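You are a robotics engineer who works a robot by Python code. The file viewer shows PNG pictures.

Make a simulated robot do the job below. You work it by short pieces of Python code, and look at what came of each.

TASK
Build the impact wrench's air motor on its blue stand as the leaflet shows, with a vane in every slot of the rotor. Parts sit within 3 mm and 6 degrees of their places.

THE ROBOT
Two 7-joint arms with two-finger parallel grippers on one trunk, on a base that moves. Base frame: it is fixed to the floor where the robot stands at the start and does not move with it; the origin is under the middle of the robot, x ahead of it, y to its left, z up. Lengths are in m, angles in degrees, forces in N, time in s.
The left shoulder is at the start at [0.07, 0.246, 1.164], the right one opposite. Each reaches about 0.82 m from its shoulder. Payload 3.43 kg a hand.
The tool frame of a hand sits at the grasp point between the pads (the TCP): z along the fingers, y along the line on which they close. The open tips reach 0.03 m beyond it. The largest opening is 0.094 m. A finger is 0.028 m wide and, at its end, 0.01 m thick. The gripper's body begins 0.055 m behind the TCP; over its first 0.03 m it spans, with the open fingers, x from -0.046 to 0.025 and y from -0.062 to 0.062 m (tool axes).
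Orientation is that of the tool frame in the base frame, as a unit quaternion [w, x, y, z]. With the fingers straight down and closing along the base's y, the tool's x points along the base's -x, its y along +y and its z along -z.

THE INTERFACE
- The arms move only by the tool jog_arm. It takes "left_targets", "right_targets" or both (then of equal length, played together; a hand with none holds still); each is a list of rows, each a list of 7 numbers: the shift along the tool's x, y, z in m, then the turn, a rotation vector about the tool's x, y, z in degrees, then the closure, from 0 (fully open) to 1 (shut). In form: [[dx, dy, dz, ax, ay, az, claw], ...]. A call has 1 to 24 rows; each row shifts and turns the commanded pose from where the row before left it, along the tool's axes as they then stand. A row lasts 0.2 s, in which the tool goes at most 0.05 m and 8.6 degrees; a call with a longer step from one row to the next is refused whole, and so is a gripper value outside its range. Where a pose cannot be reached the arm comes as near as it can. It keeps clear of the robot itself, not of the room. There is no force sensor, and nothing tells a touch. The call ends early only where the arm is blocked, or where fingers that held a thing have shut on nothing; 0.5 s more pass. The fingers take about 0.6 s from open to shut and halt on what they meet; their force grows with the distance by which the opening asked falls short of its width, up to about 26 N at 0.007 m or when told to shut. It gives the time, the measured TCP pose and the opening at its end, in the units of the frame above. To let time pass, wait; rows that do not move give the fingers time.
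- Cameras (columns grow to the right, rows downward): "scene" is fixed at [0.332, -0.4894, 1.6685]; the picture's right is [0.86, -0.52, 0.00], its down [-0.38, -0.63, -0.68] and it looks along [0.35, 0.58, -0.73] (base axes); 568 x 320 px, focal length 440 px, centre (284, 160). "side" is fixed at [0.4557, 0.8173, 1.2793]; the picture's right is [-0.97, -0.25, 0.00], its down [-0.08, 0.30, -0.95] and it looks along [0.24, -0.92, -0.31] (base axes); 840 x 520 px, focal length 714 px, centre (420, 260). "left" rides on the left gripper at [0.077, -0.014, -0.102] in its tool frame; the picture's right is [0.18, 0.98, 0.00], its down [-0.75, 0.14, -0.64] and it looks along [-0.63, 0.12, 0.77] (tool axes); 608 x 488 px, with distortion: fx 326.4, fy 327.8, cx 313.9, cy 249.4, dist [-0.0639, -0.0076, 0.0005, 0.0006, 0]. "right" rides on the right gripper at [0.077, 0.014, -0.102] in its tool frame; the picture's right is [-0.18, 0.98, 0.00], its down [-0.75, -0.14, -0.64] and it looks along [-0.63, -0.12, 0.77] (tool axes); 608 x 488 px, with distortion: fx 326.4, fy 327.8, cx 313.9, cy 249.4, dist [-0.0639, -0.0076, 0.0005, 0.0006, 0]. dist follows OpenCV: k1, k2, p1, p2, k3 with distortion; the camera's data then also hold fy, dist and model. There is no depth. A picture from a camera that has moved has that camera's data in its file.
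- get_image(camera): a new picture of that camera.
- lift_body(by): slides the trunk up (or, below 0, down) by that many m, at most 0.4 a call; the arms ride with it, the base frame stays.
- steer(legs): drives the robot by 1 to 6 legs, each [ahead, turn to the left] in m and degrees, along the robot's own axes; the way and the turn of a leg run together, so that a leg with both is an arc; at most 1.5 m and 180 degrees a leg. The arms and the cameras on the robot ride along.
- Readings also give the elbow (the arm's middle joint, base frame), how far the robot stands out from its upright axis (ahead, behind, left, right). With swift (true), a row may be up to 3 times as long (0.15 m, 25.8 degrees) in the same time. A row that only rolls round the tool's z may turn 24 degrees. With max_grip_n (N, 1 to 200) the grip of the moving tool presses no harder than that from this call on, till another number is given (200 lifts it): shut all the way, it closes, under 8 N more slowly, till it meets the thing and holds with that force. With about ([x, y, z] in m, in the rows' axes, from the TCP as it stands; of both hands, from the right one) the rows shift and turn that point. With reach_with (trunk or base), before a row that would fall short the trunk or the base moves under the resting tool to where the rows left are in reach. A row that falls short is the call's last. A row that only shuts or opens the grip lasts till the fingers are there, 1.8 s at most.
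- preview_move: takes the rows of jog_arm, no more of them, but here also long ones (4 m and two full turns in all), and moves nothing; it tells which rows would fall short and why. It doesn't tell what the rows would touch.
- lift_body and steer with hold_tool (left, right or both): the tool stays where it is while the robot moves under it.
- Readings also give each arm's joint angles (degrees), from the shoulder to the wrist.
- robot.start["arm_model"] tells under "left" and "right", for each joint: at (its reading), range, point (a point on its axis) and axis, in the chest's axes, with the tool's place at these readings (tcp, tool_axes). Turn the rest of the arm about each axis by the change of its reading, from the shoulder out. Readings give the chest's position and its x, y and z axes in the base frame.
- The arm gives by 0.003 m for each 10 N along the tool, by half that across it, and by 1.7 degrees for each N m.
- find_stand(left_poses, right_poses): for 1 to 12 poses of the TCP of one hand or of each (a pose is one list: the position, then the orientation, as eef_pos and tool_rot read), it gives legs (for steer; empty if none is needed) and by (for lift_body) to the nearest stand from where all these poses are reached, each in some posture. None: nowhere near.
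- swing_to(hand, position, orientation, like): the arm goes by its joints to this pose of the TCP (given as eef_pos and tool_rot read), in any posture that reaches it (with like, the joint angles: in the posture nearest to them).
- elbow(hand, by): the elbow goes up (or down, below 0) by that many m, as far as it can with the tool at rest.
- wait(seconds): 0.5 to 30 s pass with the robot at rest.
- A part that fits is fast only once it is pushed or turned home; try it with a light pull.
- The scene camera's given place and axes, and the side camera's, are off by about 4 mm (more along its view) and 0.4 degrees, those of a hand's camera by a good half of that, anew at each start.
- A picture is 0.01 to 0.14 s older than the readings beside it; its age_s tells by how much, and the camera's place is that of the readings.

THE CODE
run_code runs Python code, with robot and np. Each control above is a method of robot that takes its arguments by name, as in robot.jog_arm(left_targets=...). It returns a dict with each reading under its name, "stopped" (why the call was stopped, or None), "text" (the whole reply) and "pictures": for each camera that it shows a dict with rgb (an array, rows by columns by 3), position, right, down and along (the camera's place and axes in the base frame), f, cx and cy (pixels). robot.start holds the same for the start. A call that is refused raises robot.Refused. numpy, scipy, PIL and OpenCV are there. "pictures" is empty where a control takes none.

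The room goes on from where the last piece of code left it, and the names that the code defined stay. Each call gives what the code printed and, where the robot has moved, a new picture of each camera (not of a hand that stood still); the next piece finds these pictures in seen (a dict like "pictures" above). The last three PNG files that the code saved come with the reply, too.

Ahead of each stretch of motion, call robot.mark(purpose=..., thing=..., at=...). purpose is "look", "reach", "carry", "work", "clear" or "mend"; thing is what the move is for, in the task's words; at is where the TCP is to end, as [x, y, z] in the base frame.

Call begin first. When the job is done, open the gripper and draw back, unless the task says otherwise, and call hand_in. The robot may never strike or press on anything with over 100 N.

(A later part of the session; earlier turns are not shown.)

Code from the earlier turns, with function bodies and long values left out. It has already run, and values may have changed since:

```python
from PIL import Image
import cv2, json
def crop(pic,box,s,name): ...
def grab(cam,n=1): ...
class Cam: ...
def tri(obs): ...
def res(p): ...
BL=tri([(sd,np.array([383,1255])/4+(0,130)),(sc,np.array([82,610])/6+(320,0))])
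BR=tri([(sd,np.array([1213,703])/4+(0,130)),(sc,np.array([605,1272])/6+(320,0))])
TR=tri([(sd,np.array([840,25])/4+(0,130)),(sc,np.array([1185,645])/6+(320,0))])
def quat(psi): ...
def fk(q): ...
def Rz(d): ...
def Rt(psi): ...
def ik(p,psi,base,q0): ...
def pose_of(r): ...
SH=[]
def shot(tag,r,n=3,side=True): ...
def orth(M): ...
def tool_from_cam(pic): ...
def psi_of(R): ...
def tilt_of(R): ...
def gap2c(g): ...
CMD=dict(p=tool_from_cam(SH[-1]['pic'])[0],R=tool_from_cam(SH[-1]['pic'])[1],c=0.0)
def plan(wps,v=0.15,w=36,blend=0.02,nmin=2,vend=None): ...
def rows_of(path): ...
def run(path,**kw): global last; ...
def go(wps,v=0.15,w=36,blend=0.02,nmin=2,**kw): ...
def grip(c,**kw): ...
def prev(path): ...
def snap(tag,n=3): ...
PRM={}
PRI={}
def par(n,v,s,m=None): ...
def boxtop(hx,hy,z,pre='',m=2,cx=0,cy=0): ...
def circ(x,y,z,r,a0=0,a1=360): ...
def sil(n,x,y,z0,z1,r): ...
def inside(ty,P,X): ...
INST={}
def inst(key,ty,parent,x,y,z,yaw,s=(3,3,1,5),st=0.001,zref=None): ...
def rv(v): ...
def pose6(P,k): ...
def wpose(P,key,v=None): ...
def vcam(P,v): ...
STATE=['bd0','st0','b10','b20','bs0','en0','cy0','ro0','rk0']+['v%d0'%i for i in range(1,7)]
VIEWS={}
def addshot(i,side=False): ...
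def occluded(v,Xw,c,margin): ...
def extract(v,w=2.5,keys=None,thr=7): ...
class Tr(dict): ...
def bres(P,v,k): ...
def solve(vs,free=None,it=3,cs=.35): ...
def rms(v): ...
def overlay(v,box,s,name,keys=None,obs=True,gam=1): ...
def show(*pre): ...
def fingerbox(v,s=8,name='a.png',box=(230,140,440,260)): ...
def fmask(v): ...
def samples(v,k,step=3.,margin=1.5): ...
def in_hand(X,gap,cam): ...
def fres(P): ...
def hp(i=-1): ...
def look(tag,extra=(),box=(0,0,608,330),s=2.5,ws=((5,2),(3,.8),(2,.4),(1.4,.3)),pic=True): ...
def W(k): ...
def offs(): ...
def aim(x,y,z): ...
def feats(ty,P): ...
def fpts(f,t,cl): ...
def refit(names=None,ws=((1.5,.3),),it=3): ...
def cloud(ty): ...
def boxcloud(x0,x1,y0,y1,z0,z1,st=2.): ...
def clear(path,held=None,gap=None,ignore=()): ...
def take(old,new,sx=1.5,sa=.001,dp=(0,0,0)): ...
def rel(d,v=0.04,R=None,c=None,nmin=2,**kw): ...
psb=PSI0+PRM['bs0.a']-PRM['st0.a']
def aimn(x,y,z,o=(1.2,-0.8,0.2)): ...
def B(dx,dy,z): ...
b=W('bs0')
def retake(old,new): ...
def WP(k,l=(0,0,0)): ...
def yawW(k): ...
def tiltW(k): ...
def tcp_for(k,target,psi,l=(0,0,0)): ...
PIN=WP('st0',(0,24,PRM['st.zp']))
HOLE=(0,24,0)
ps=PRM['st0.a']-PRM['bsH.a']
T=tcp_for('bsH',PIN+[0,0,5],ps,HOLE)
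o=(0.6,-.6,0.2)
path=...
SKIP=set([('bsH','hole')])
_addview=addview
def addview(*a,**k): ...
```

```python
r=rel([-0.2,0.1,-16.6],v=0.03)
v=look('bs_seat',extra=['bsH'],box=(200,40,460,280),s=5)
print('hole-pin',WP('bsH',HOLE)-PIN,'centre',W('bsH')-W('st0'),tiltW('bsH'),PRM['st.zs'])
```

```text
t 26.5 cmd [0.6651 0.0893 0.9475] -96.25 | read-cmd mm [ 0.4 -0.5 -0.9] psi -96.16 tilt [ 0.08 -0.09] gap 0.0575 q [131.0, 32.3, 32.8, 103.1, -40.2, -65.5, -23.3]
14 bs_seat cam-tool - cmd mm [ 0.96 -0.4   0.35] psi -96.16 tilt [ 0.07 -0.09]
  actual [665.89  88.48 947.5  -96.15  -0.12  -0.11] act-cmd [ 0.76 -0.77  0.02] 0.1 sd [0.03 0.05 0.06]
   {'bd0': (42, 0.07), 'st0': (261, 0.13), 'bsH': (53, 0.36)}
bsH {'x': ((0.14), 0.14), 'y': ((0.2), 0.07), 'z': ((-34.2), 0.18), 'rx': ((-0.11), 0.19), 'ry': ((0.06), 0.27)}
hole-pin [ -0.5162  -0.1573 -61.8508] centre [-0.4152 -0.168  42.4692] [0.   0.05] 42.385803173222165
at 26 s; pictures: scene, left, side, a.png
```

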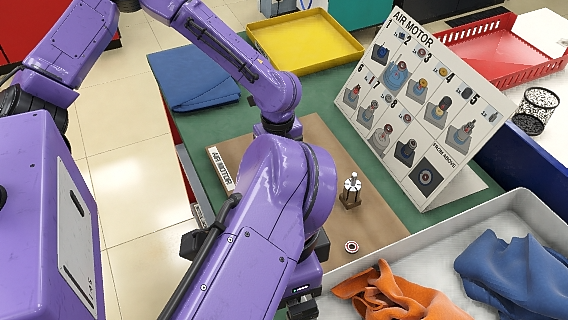

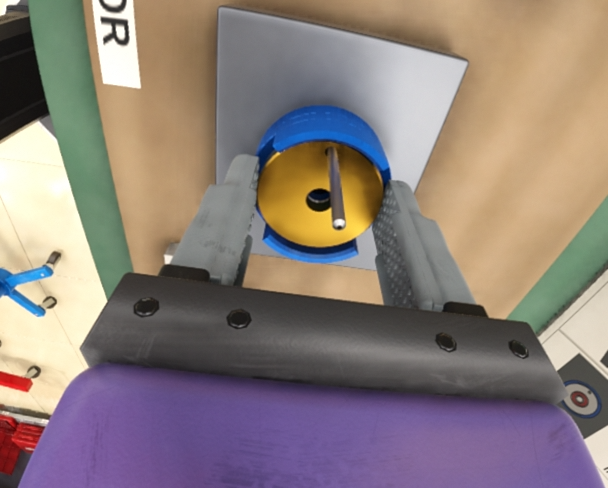

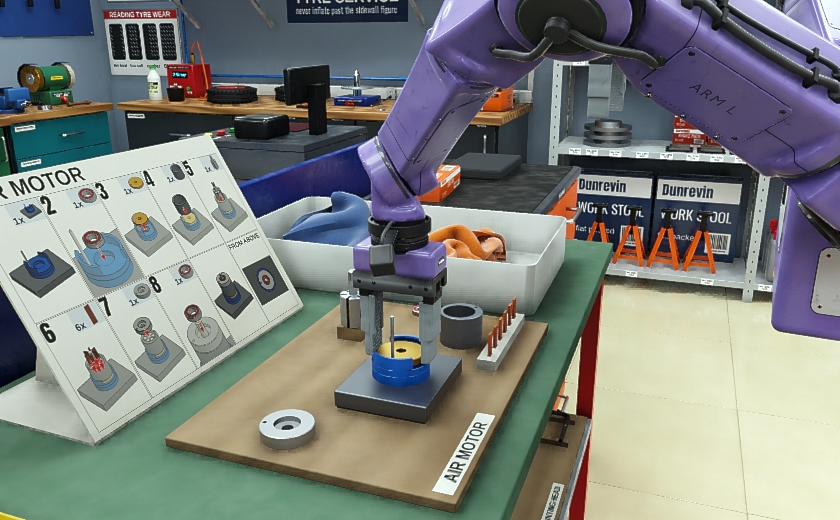

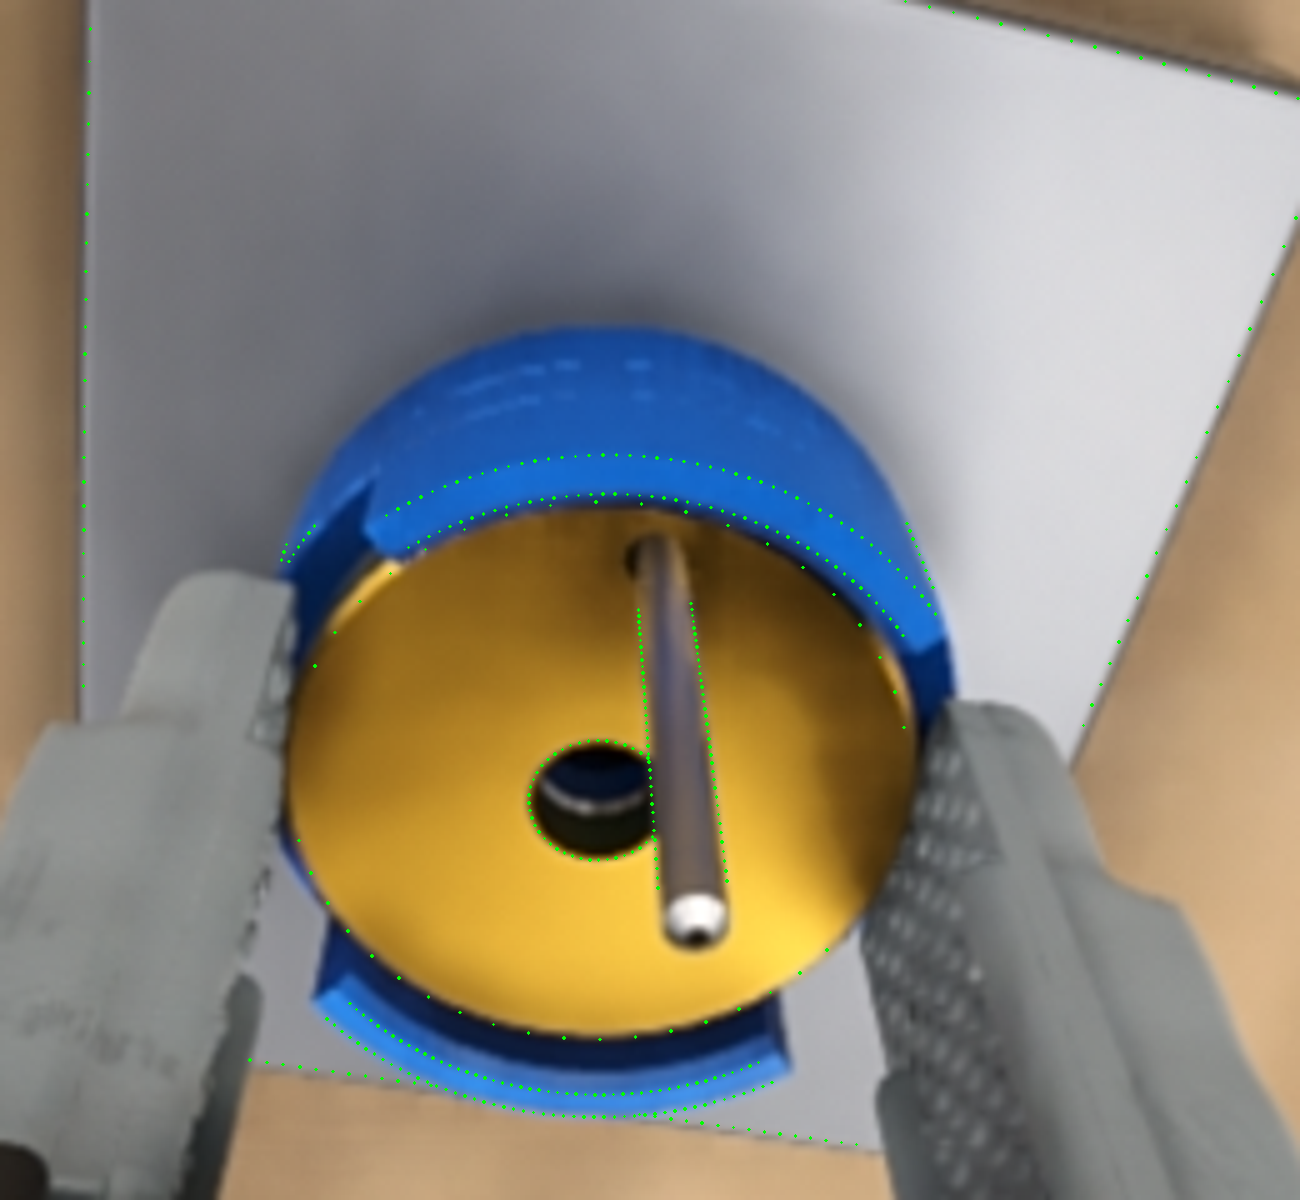

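```python
def put(old,new,parent='st0',s=(.3,.3,.5,1),st=.3):
    v=VIEWS['L%d'%(len(SH)-1)]; R,t=wpose(PRM,old,v); Rp,tp=wpose(PRM,parent,v); tl=Rp.T@(t-tp); Rl=Rp.T@R
    inst(new,INST[old]['ty'],parent,*tl,np.degrees(np.arctan2(Rl[1,0],Rl[0,0])),s=s,st=st); STATE[STATE.index(old)]=new
put('bsH','bs1'); SKIP.add(('bs1','hole'))
p=CMD['p']+[0,0,.062]
robot.mark(purpose='clear',thing='brass end plate',at=list(p))
c=gap2c(.068); pre=[(CMD['p'].copy(),CMD['R'],c)]; c0=CMD['c']; CMD['c']=c
path=pre+plan([(p,None,gap2c(.074))],v=0.13)
r=run(path)
v=look('bs_clear',extra=['bs1'])
def leaf(v,u0,u1,v0,v1,name,Wd=1400):
    Hd=int(Wd*(v1-v0)/(u1-u0)*.297/.42)
    u,w=np.meshgrid(np.linspace(u0,u1,Wd),np.linspace(v0,v1,Hd)); G=(BL+u[...,None]*(BR-BL)+(1-w)[...,None]*(TR-BR))*1000
    uv=vcam(PRM,v).proj(G)-.5
    Image.fromarray(cv2.remap(v['rgb'],uv[...,0].astype('f'),uv[...,1].astype('f'),cv2.INTER_CUBIC)).save(name)
leaf(VIEWS['L1'],0,.42,.6,.95,'b.png'); leaf(VIEWS['S0'],0,.42,.6,.95,'c.png')
```

```text
t 28.3 cmd [0.6651 0.0893 1.0095] -96.25 | read-cmd mm [-0.2 -0.7 -1.4] psi -96.16 tilt [ 0.15 -0.17] gap 0.0726 q [138.5, 33.0, 33.6, 103.0, -32.3, -73.5, -23.5]
15 bs_clear cam-tool - cmd mm [ 0.88 -0.8  -0.9 ] psi -96.07 tilt [ 0.19 -0.04]
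  actual [ 665.55   89.27 1008.75  -96.17   -0.13   -0.2 ] act-cmd [ 0.42  0.02 -0.72] 0.08 sd [0.07 0.1  0.1 ]
   {'bd0': (47, 0.07), 'st0': (285, 0.1), 'bs1': (60, 0.09), 'cy0': (6, 0.08)}
bs1 {'x': ((-0.01), 0.08), 'y': ((-0.01), 0.15), 'z': ((42.16), 0.31), 'a': ((0.24), 1.0), 'rx': ((0.02), 0.26), 'ry': ((0.07), 0.28)}
at 28 s; pictures: scene, left, side, a.png, b.png, c.png
```

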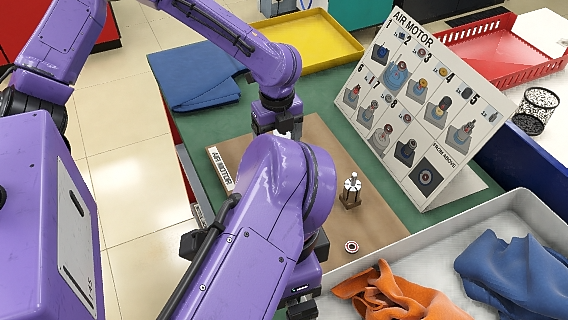

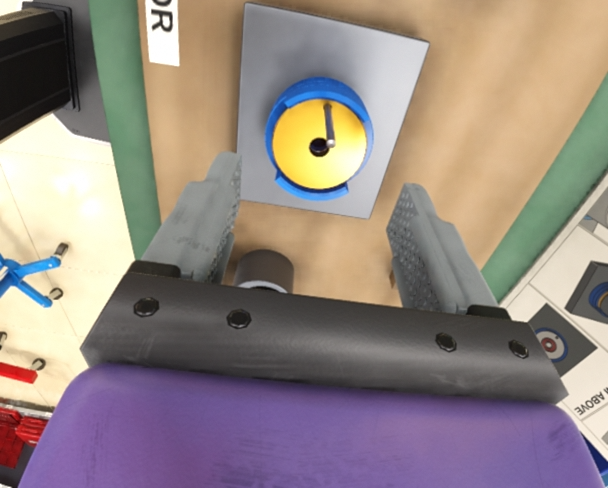

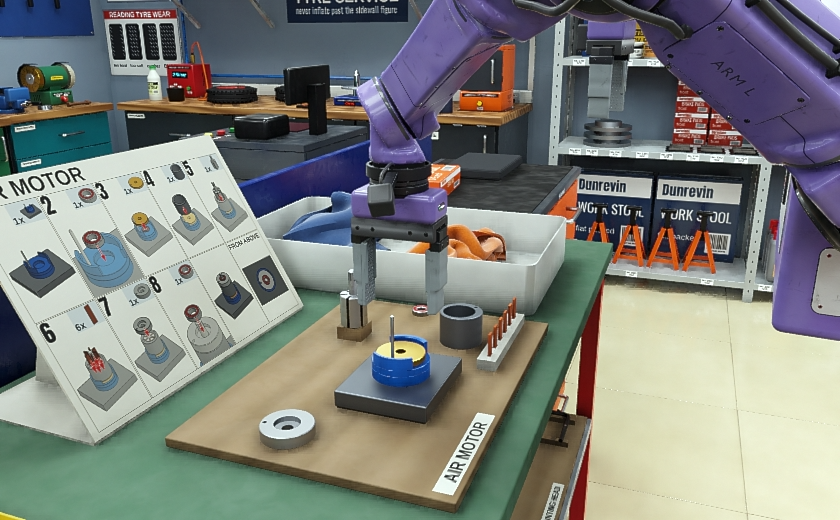

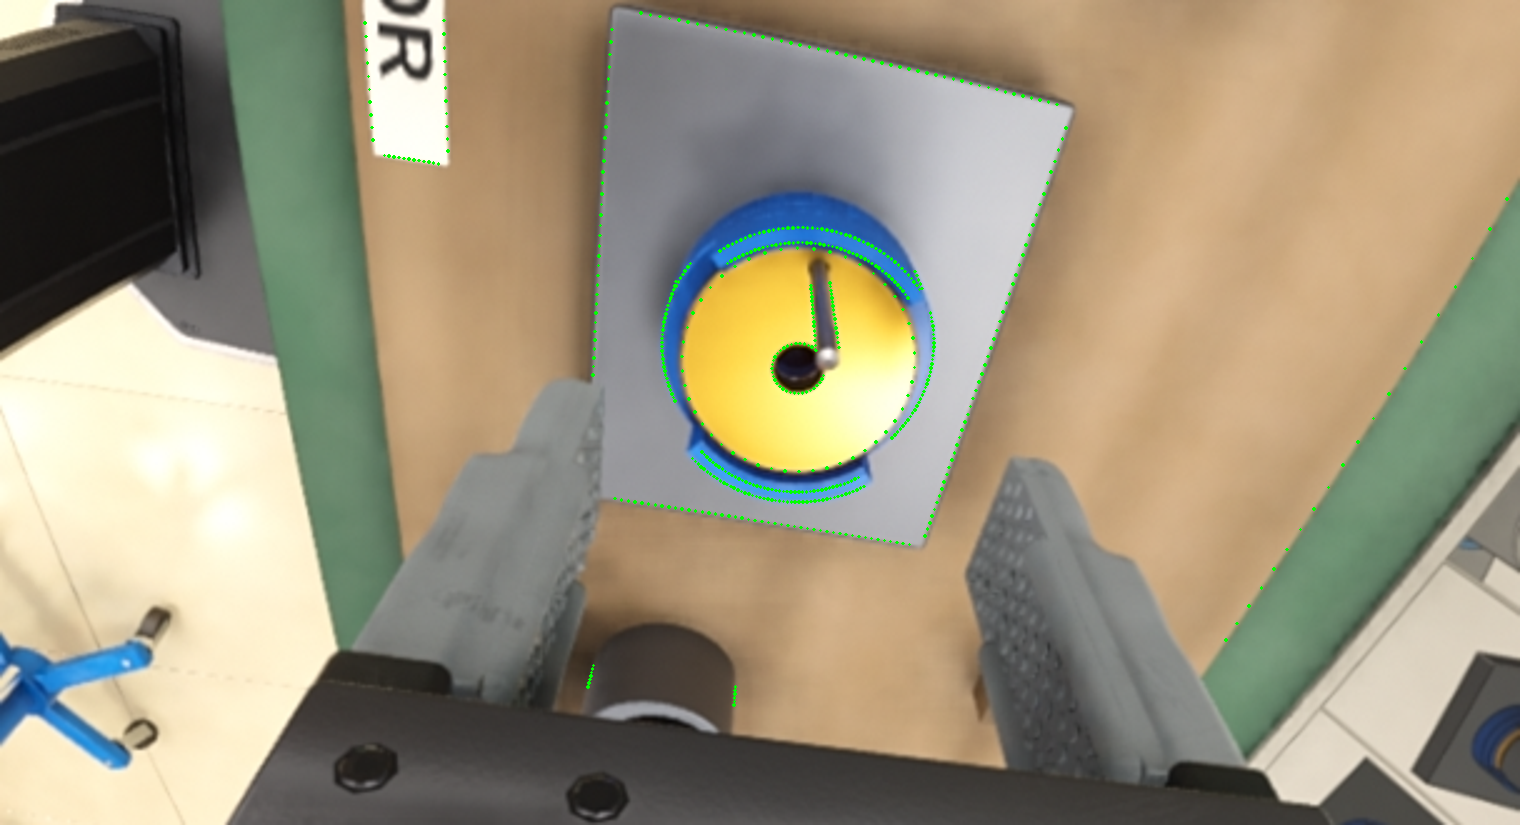

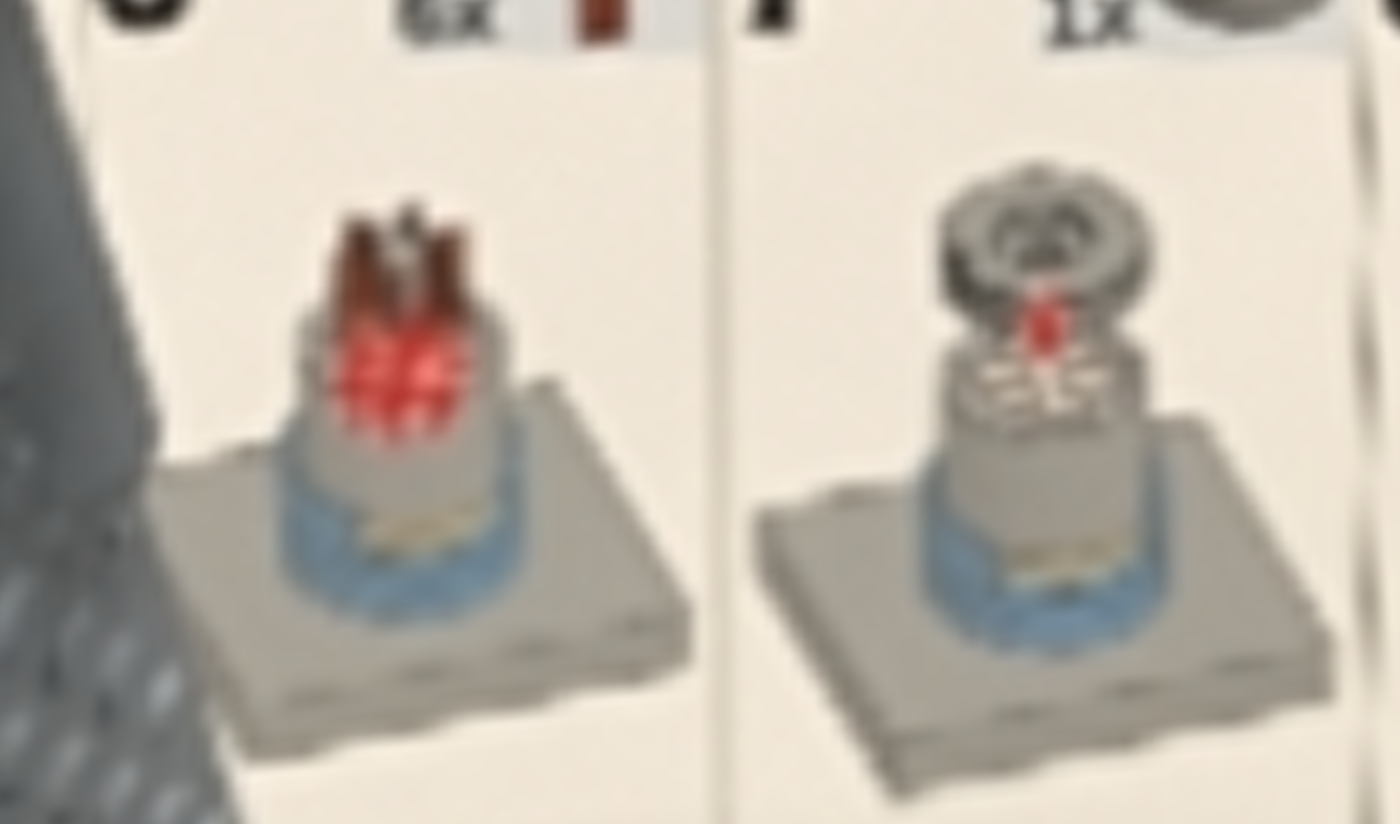

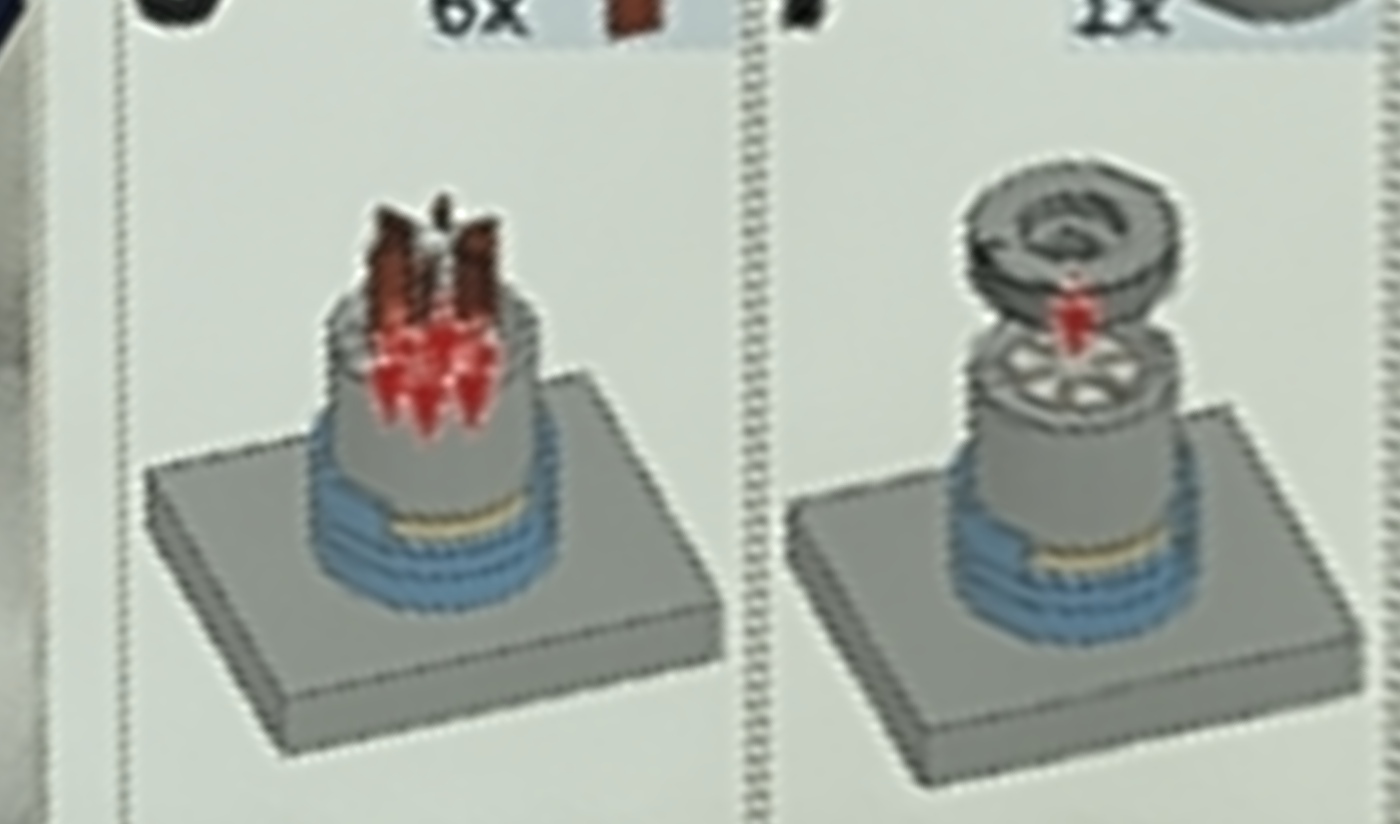

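```python
b=W('cy0'); print(b,yawW('cy0')); psc=-4
robot.mark(purpose='reach',thing='cylinder',at=[b[0]/1e3,b[1]/1e3,0.924])
path=plan([(aimn(b[0]+22,b[1]+85,1015,o),-62,gap2c(.076)),(aimn(b[0],b[1]+8,975,o),psc-8,None),(aimn(b[0],b[1],958,o),psc,None)],v=0.13,w=40,blend=0.02)
clear(path); prev(path)
r=run(path)
v=look('cy_above',extra=['cy0'])
refit(names=['L0','L1','L2','L3','L5','L8','L9','L11','L15','L16','S0','C0'])
show('left','cy','cy0','pin','st0','st','h16'); print(W('cy0'),hp())
```

```text
[625.9538 -65.5569 870.8307] 134.6557363982061
clearance 14 - - - - - - - - - - - - 18.8f-cy0 16.3f-cy0
14 every row is in reach
t 31.4 cmd [ 0.6254 -0.065   0.9578] -4.0 | read-cmd mm [ 1.7 -0.5  0.8] psi -3.78 tilt [-0.   -0.11] gap 0.0754 q [138.0, -6.8, 26.0, 94.0, -2.8, -53.9, 58.3]
16 cy_above cam-tool - cmd mm [ 0.36 -0.69  0.24] psi -3.84 tilt [-0.04 -0.03]
  actual [626.92 -65.68 958.34  -3.87  -0.17   0.  ] act-cmd [ 1.56 -0.72  0.54] 0.13 sd [0.04 0.05 0.07]
   {'bd0': (24, 0.17), 'st0': (108, 0.13), 'bs1': (38, 0.13), 'en0': (54, 0.18), 'cy0': (113, 0.12), 'rk0': (65, 0.09), 'v10': (23, 0.33), 'v20': (19, 0.16), 'v30': (18, 0.41), 'v40': (14, 0.46), 'v50': (19, 0.7), 'v60': (19, 0.12)}
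cy0 {'x': ((625.94), 0.06), 'y': ((-65.42), 0.06), 'a': ((-225.03), 0.21)}
left {'tx': ((-0.21), 0.21), 'ty': ((-1.95), 0.16), 'tz': ((-0.57), 0.36), 'wx': ((-0.01), 0.03), 'wy': ((-0.24), 0.05), 'wz': ((-0.02), 0.06), 'bias': ((0.26), 0.02)}
cy {'R': ((28.08), 0.06), 'h': ((44.26), 0.15), 'r': ((21.86), 0.05), 'e': ((3.01), 0.07), 'rh': ((2.34), 0.04), 'Rs': ((28.82), 0.07)}
cy0 {'x': ((625.72), 0.28), 'y': ((-65.65), 0.26), 'a': ((-225.17), 0.18)}
pin {'d': ((23.97), 0.04)}
st0 {'x': ((666.4), 0.2), 'y': ((88.19), 0.2), 'a': ((-6.25), 0.08)}
st {'hx': ((53.96), 0.06), 'hy': ((63.85), 0.07), 'h': ((20.84), 0.14), 'R': ((33.92), 0.04), 'zs': ((42.34), 0.16), 'rp': ((15.39), 0.06), 'dp': (8.0, 0.0), 'ri': ((30.86), 0.04), 'zw': ((56.42), 0.15), 'pin': ((23.99), 0.08), 'px': ((-0.02), 0.03), 'rpin': ((2.01), 0.02)}
h16 {'x': ((626.68), 0.29), 'y': ((-65.78), 0.27), 'z': ((958.33), 0.2), 'a': ((-3.86), 0.03), 'rx': ((-0.19), 0.04), 'ry': ((-0.0), 0.05)}
[625.7168 -65.6501 870.6959] [626.6759 -65.7783 958.3338  -3.8554  -0.1866  -0.004 ]
at 31 s; pictures: scene, left, side, a.png
```

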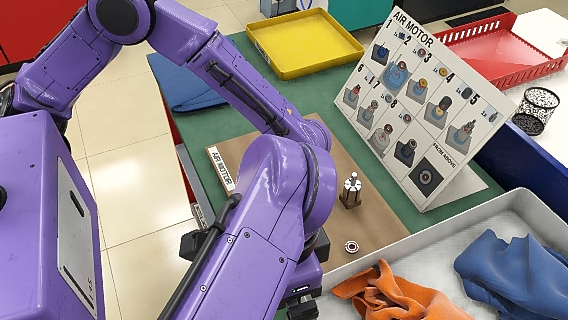

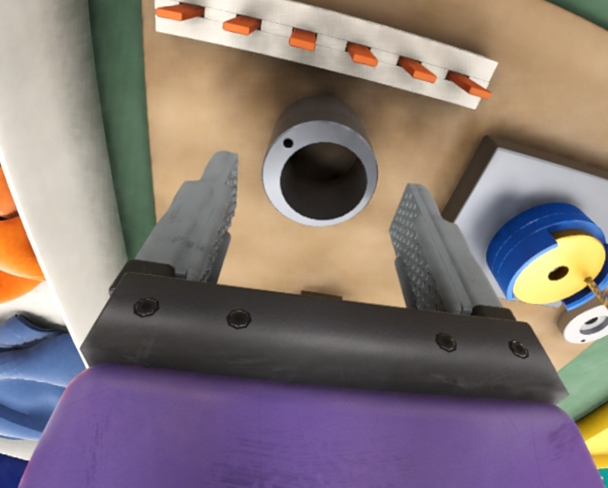

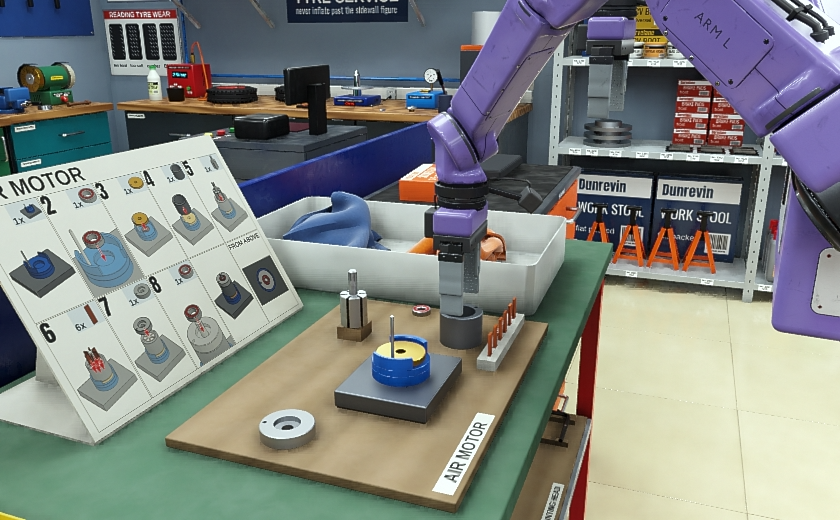

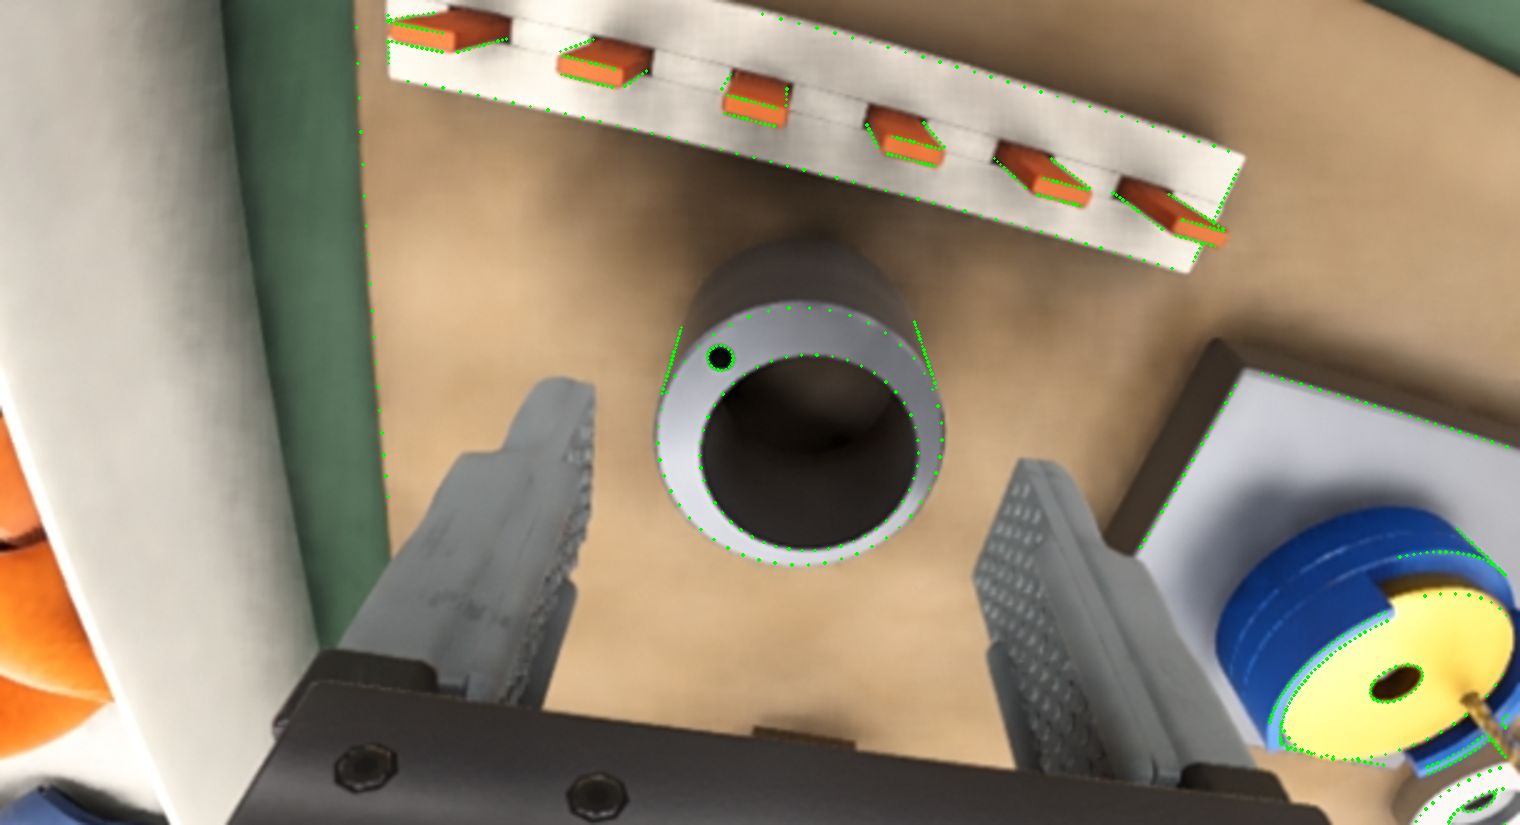

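```python
b=W('cy0'); p=aim(b[0],b[1],924)
path=plan([(p,psc,gap2c(.067))],v=0.07)
r=run(path+[(p,Rt(psc),1.0)])
take('cy0','cyH',sa=2)
v=look('cy_grip',extra=['cyH']); retake('cy0','cyH')
PIN=WP('st0',(0,24,PRM['st.zp']))
ps=PRM['st0.a']-PRM['cyH.a']; T=tcp_for('cyH',PIN+[0,0,5],ps,HOLE); print(T,ps)
o=(0.9,-.7,-0.3)
path=plan([(aimn(b[0],b[1],975,o),psc-15,None),(aimn(T[0]-12,T[1]-50,T[2]+20,o),ps+35,None),(aimn(T[0],T[1],T[2]+16,o),ps,None),(aimn(*T,o),ps,None)],v=0.12,w=40,blend=0.015)
clear(path,'cyH',gap=58); prev(path)
```

```text
t 33.7 cmd [ 0.6244 -0.0648  0.9235] -4.0 | read-cmd mm [ 0.5 -0.2 -0.7] psi -3.9 tilt [-0.   -0.11] gap 0.0573 q [133.8, -8.7, 24.4, 93.6, -4.6, -48.9, 57.1]
in hand [ -0.0153   0.173  -53.3039] 138.6824749737295
17 cy_grip cam-tool - cmd mm [ 0.76 -0.15 -2.42] psi -3.92 tilt [-0.02 -0.16]
  actual [625.47 -65.37 922.55  -3.92  -0.14   0.01] act-cmd [ 1.07 -0.54 -0.92] 0.08 sd [0.01 0.03 0.06]
   {'bd0': (24, 0.23), 'st0': (58, 0.13), 'bs1': (23, 0.09), 'en0': (19, 0.15), 'cyH': (89, 0.26), 'rk0': (84, 0.13), 'v10': (29, 0.22), 'v20': (27, 0.18), 'v30': (24, 0.12), 'v40': (18, 0.14), 'v50': (24, 0.12), 'v60': (27, 0.12)}
cyH {'x': ((1.07), 0.27), 'y': ((0.05), 0.12), 'z': ((-52.72), 0.23), 'a': ((138.69), 0.22), 'rx': ((-0.08), 0.16), 'ry': ((-0.43), 0.22)}
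expected [  0.2639  -0.1407 -51.8542]
cyH {'x': ((0.2), 0.23), 'y': ((0.12), 0.1), 'z': ((-51.77), 0.16), 'a': ((138.72), 0.2), 'rx': ((0.01), 0.13), 'ry': ((-0.08), 0.2)}
[ 666.4998   88.4048 1031.7933] -144.96851091807895
clearance 21 16.8h-rk0 17.1h-rk0 23.5h-rk0 - - - - - - - - - - - - - - - 22.8h-st0 13.4h-st0 7.7h-st0
21 every row is in reach
at 34 s; pictures: scene, left, side, a.png
```

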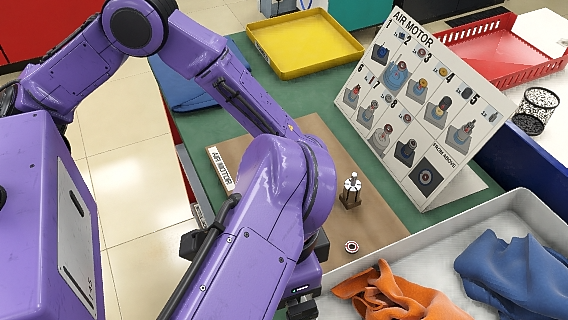

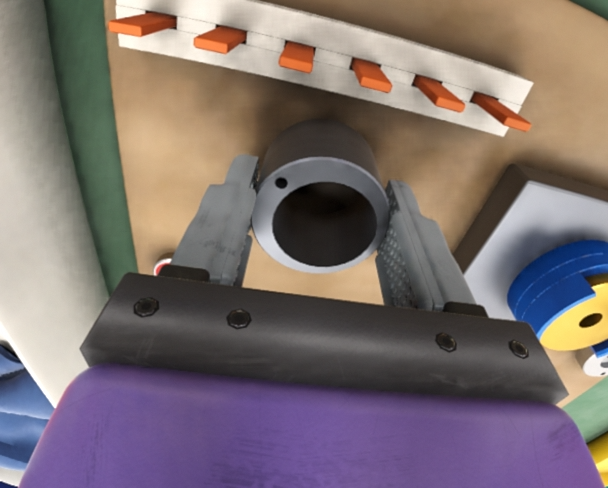

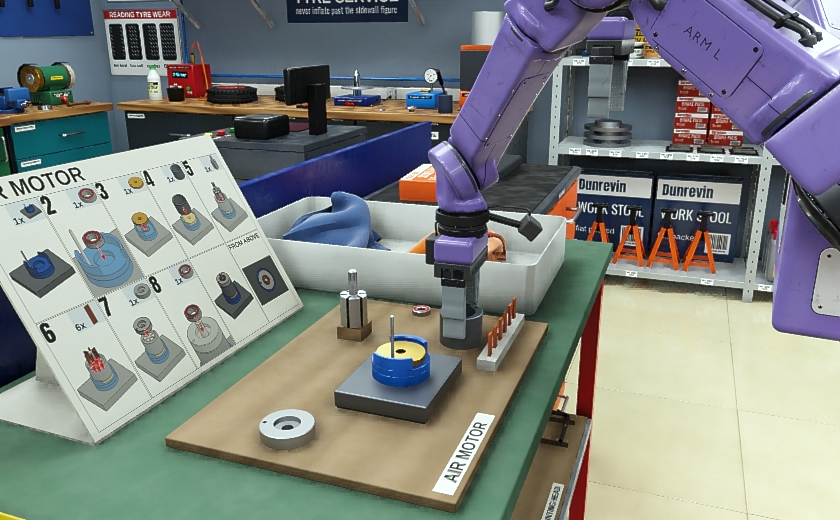

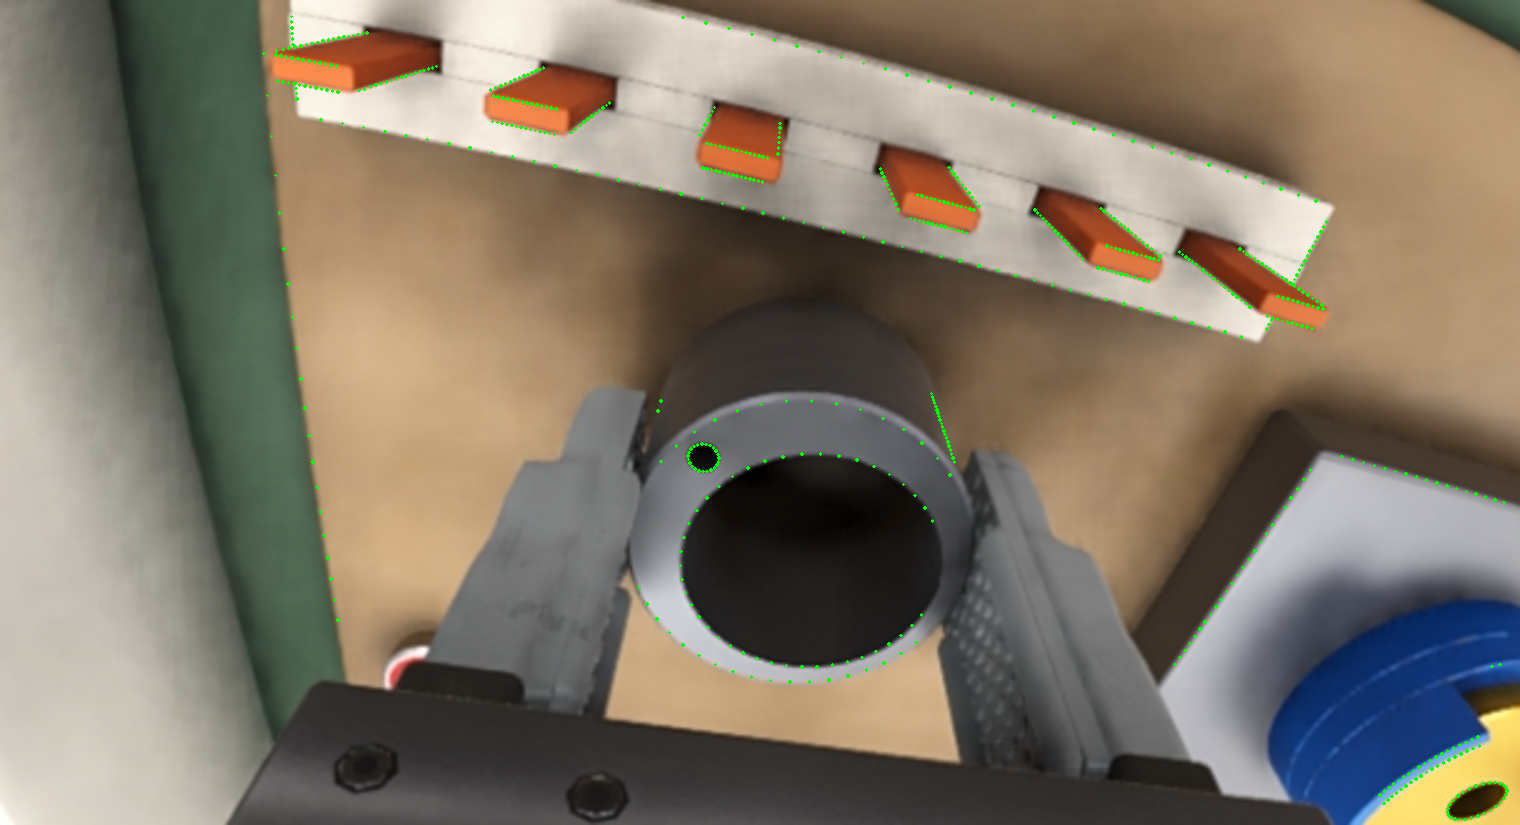

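```python
robot.mark(purpose='carry',thing='cylinder',at=[T[0]/1e3,T[1]/1e3,0.973])
r=run(path)
v=look('cy_over',extra=['cyH'])
print('hole-pin',WP('cyH',HOLE)-PIN,'centre',W('cyH')-W('st0'),tiltW('cyH'))
```

```text
t 38.3 cmd [0.6656 0.0891 1.0321] -144.97 | read-cmd mm [ 0.9 -1.1 -1.5] psi -144.72 tilt [ 0.1  -0.33] gap 0.0573 q [131.7, 41.6, 47.4, 102.2, -36.7, -87.4, -62.4]
18 cy_over cam-tool - cmd mm [ 0.51 -0.95  0.05] psi -144.88 tilt [ 0.2  -0.14]
  actual [ 666.73   88.93 1031.36 -144.79   -0.14   -0.2 ] act-cmd [ 1.14 -0.18 -0.74] 0.18 sd [0.09 0.07 0.08]
   {'bd0': (137, 0.06), 'st0': (193, 0.15), 'b20': (44, 0.14), 'bs1': (21, 0.29), 'cyH': (92, 0.15), 'ro0': (74, 0.42), 'rk0': (11, 0.11), 'v20': (10, 0.14), 'v30': (7, 0.08)}
cyH {'x': ((-0.14), 0.15), 'y': ((0.15), 0.07), 'z': ((-51.52), 0.13), 'a': ((138.71), 0.22), 'rx': ((0.07), 0.11), 'ry': ((0.16), 0.17)}
hole-pin [0.6423 0.5663 4.8095] centre [  0.7158   0.5583 109.1385] [-0.37  0.11]
at 38 s; pictures: scene, left, side, a.png
```

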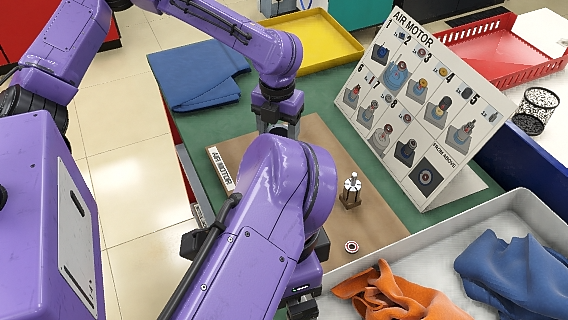

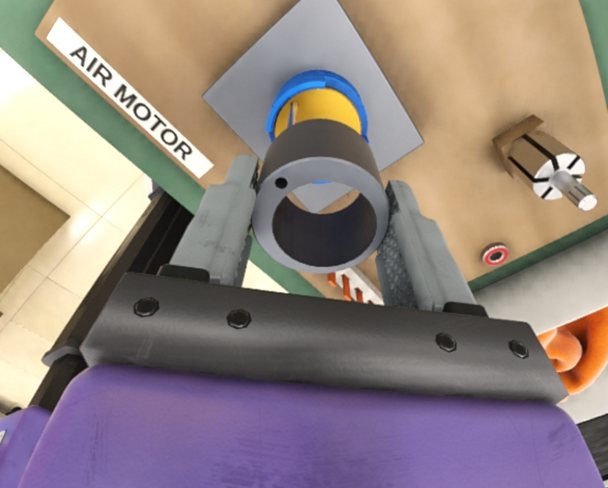

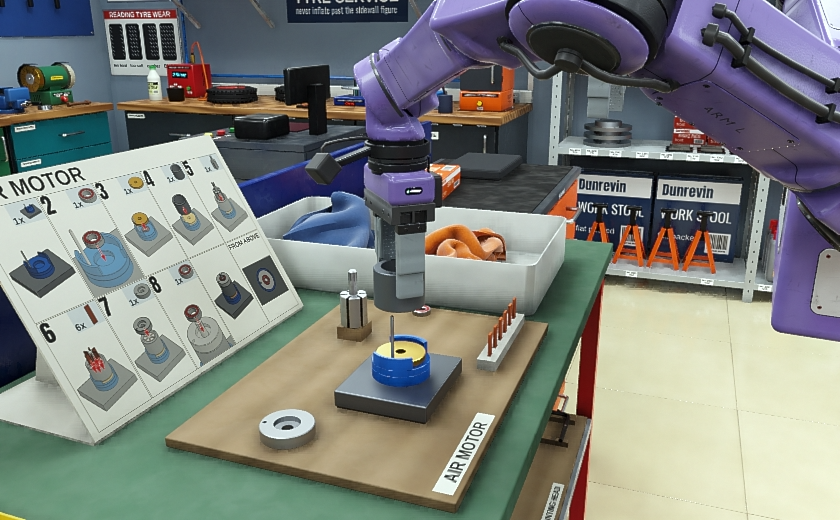

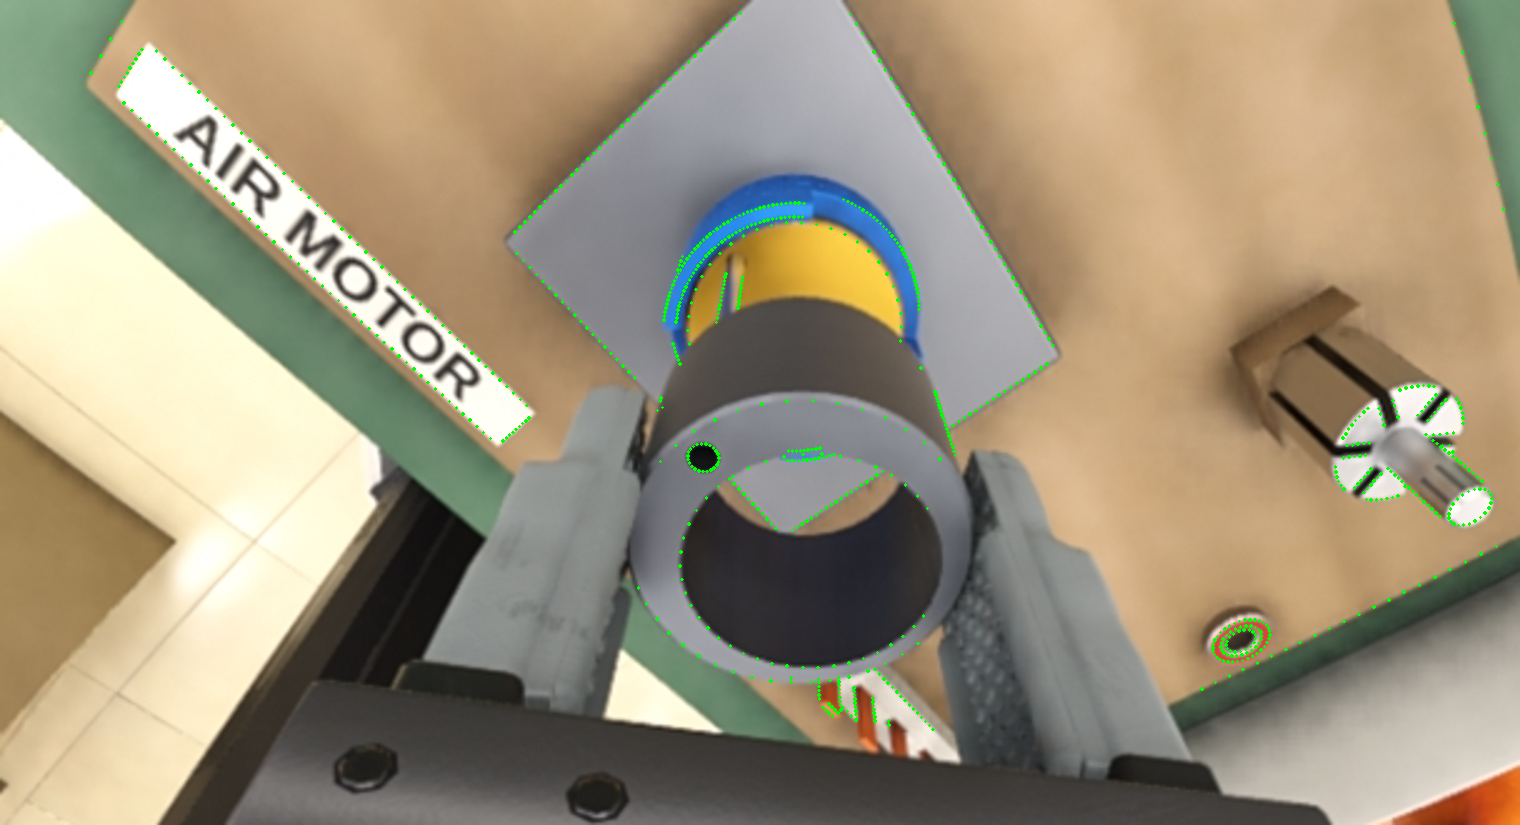

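```python
def ins(dxy,z1,z2,v=0.02,R=None):
    p=CMD['p']+np.array([dxy[0],dxy[1],0])/1000
    return go([(p+[0,0,-z1/1000],R,None),(p+[0,0,-z2/1000],None,None)],v=v,blend=0.001)
r=ins((-0.5,-0.5),2.5,12)
v=look('cy_on',extra=['cyH'],box=(200,40,460,290),s=5)
print('hole-pin',WP('cyH',HOLE)-PIN,'centre',W('cyH')-W('st0'),tiltW('cyH'))
```

```text
t 39.8 cmd [0.6651 0.0886 1.0201] -144.97 | read-cmd mm [ 1.3 -0.1 -0.8] psi -144.72 tilt [ 0.21 -0.29] gap 0.0573 q [130.6, 41.4, 47.0, 102.5, -38.3, -85.5, -62.6]
19 cy_on cam-tool - cmd mm [ 2.07 -0.23 -0.68] psi -144.76 tilt [ 0.06 -0.07]
  actual [ 666.69   88.15 1019.41 -144.75   -0.14   -0.22] act-cmd [ 1.59 -0.45 -0.68] 0.22 sd [0.08 0.06 0.07]
   {'bd0': (130, 0.08), 'st0': (192, 0.16), 'b20': (43, 0.2), 'bs1': (17, 0.21), 'cyH': (91, 0.15), 'ro0': (69, 0.44), 'rk0': (11, 0.11), 'v10': (6, 0.1), 'v20': (7, 0.1), 'v30': (3, 0.15)}
cyH {'x': ((-0.16), 0.15), 'y': ((0.15), 0.08), 'z': ((-51.52), 0.13), 'a': ((138.72), 0.21), 'rx': ((0.05), 0.11), 'ry': ((0.17), 0.16)}
hole-pin [ 0.6045 -0.1835 -7.1136] centre [ 0.6981 -0.1936 97.2036] [-0.39  0.08]
at 40 s; pictures: scene, left, side, a.png
```

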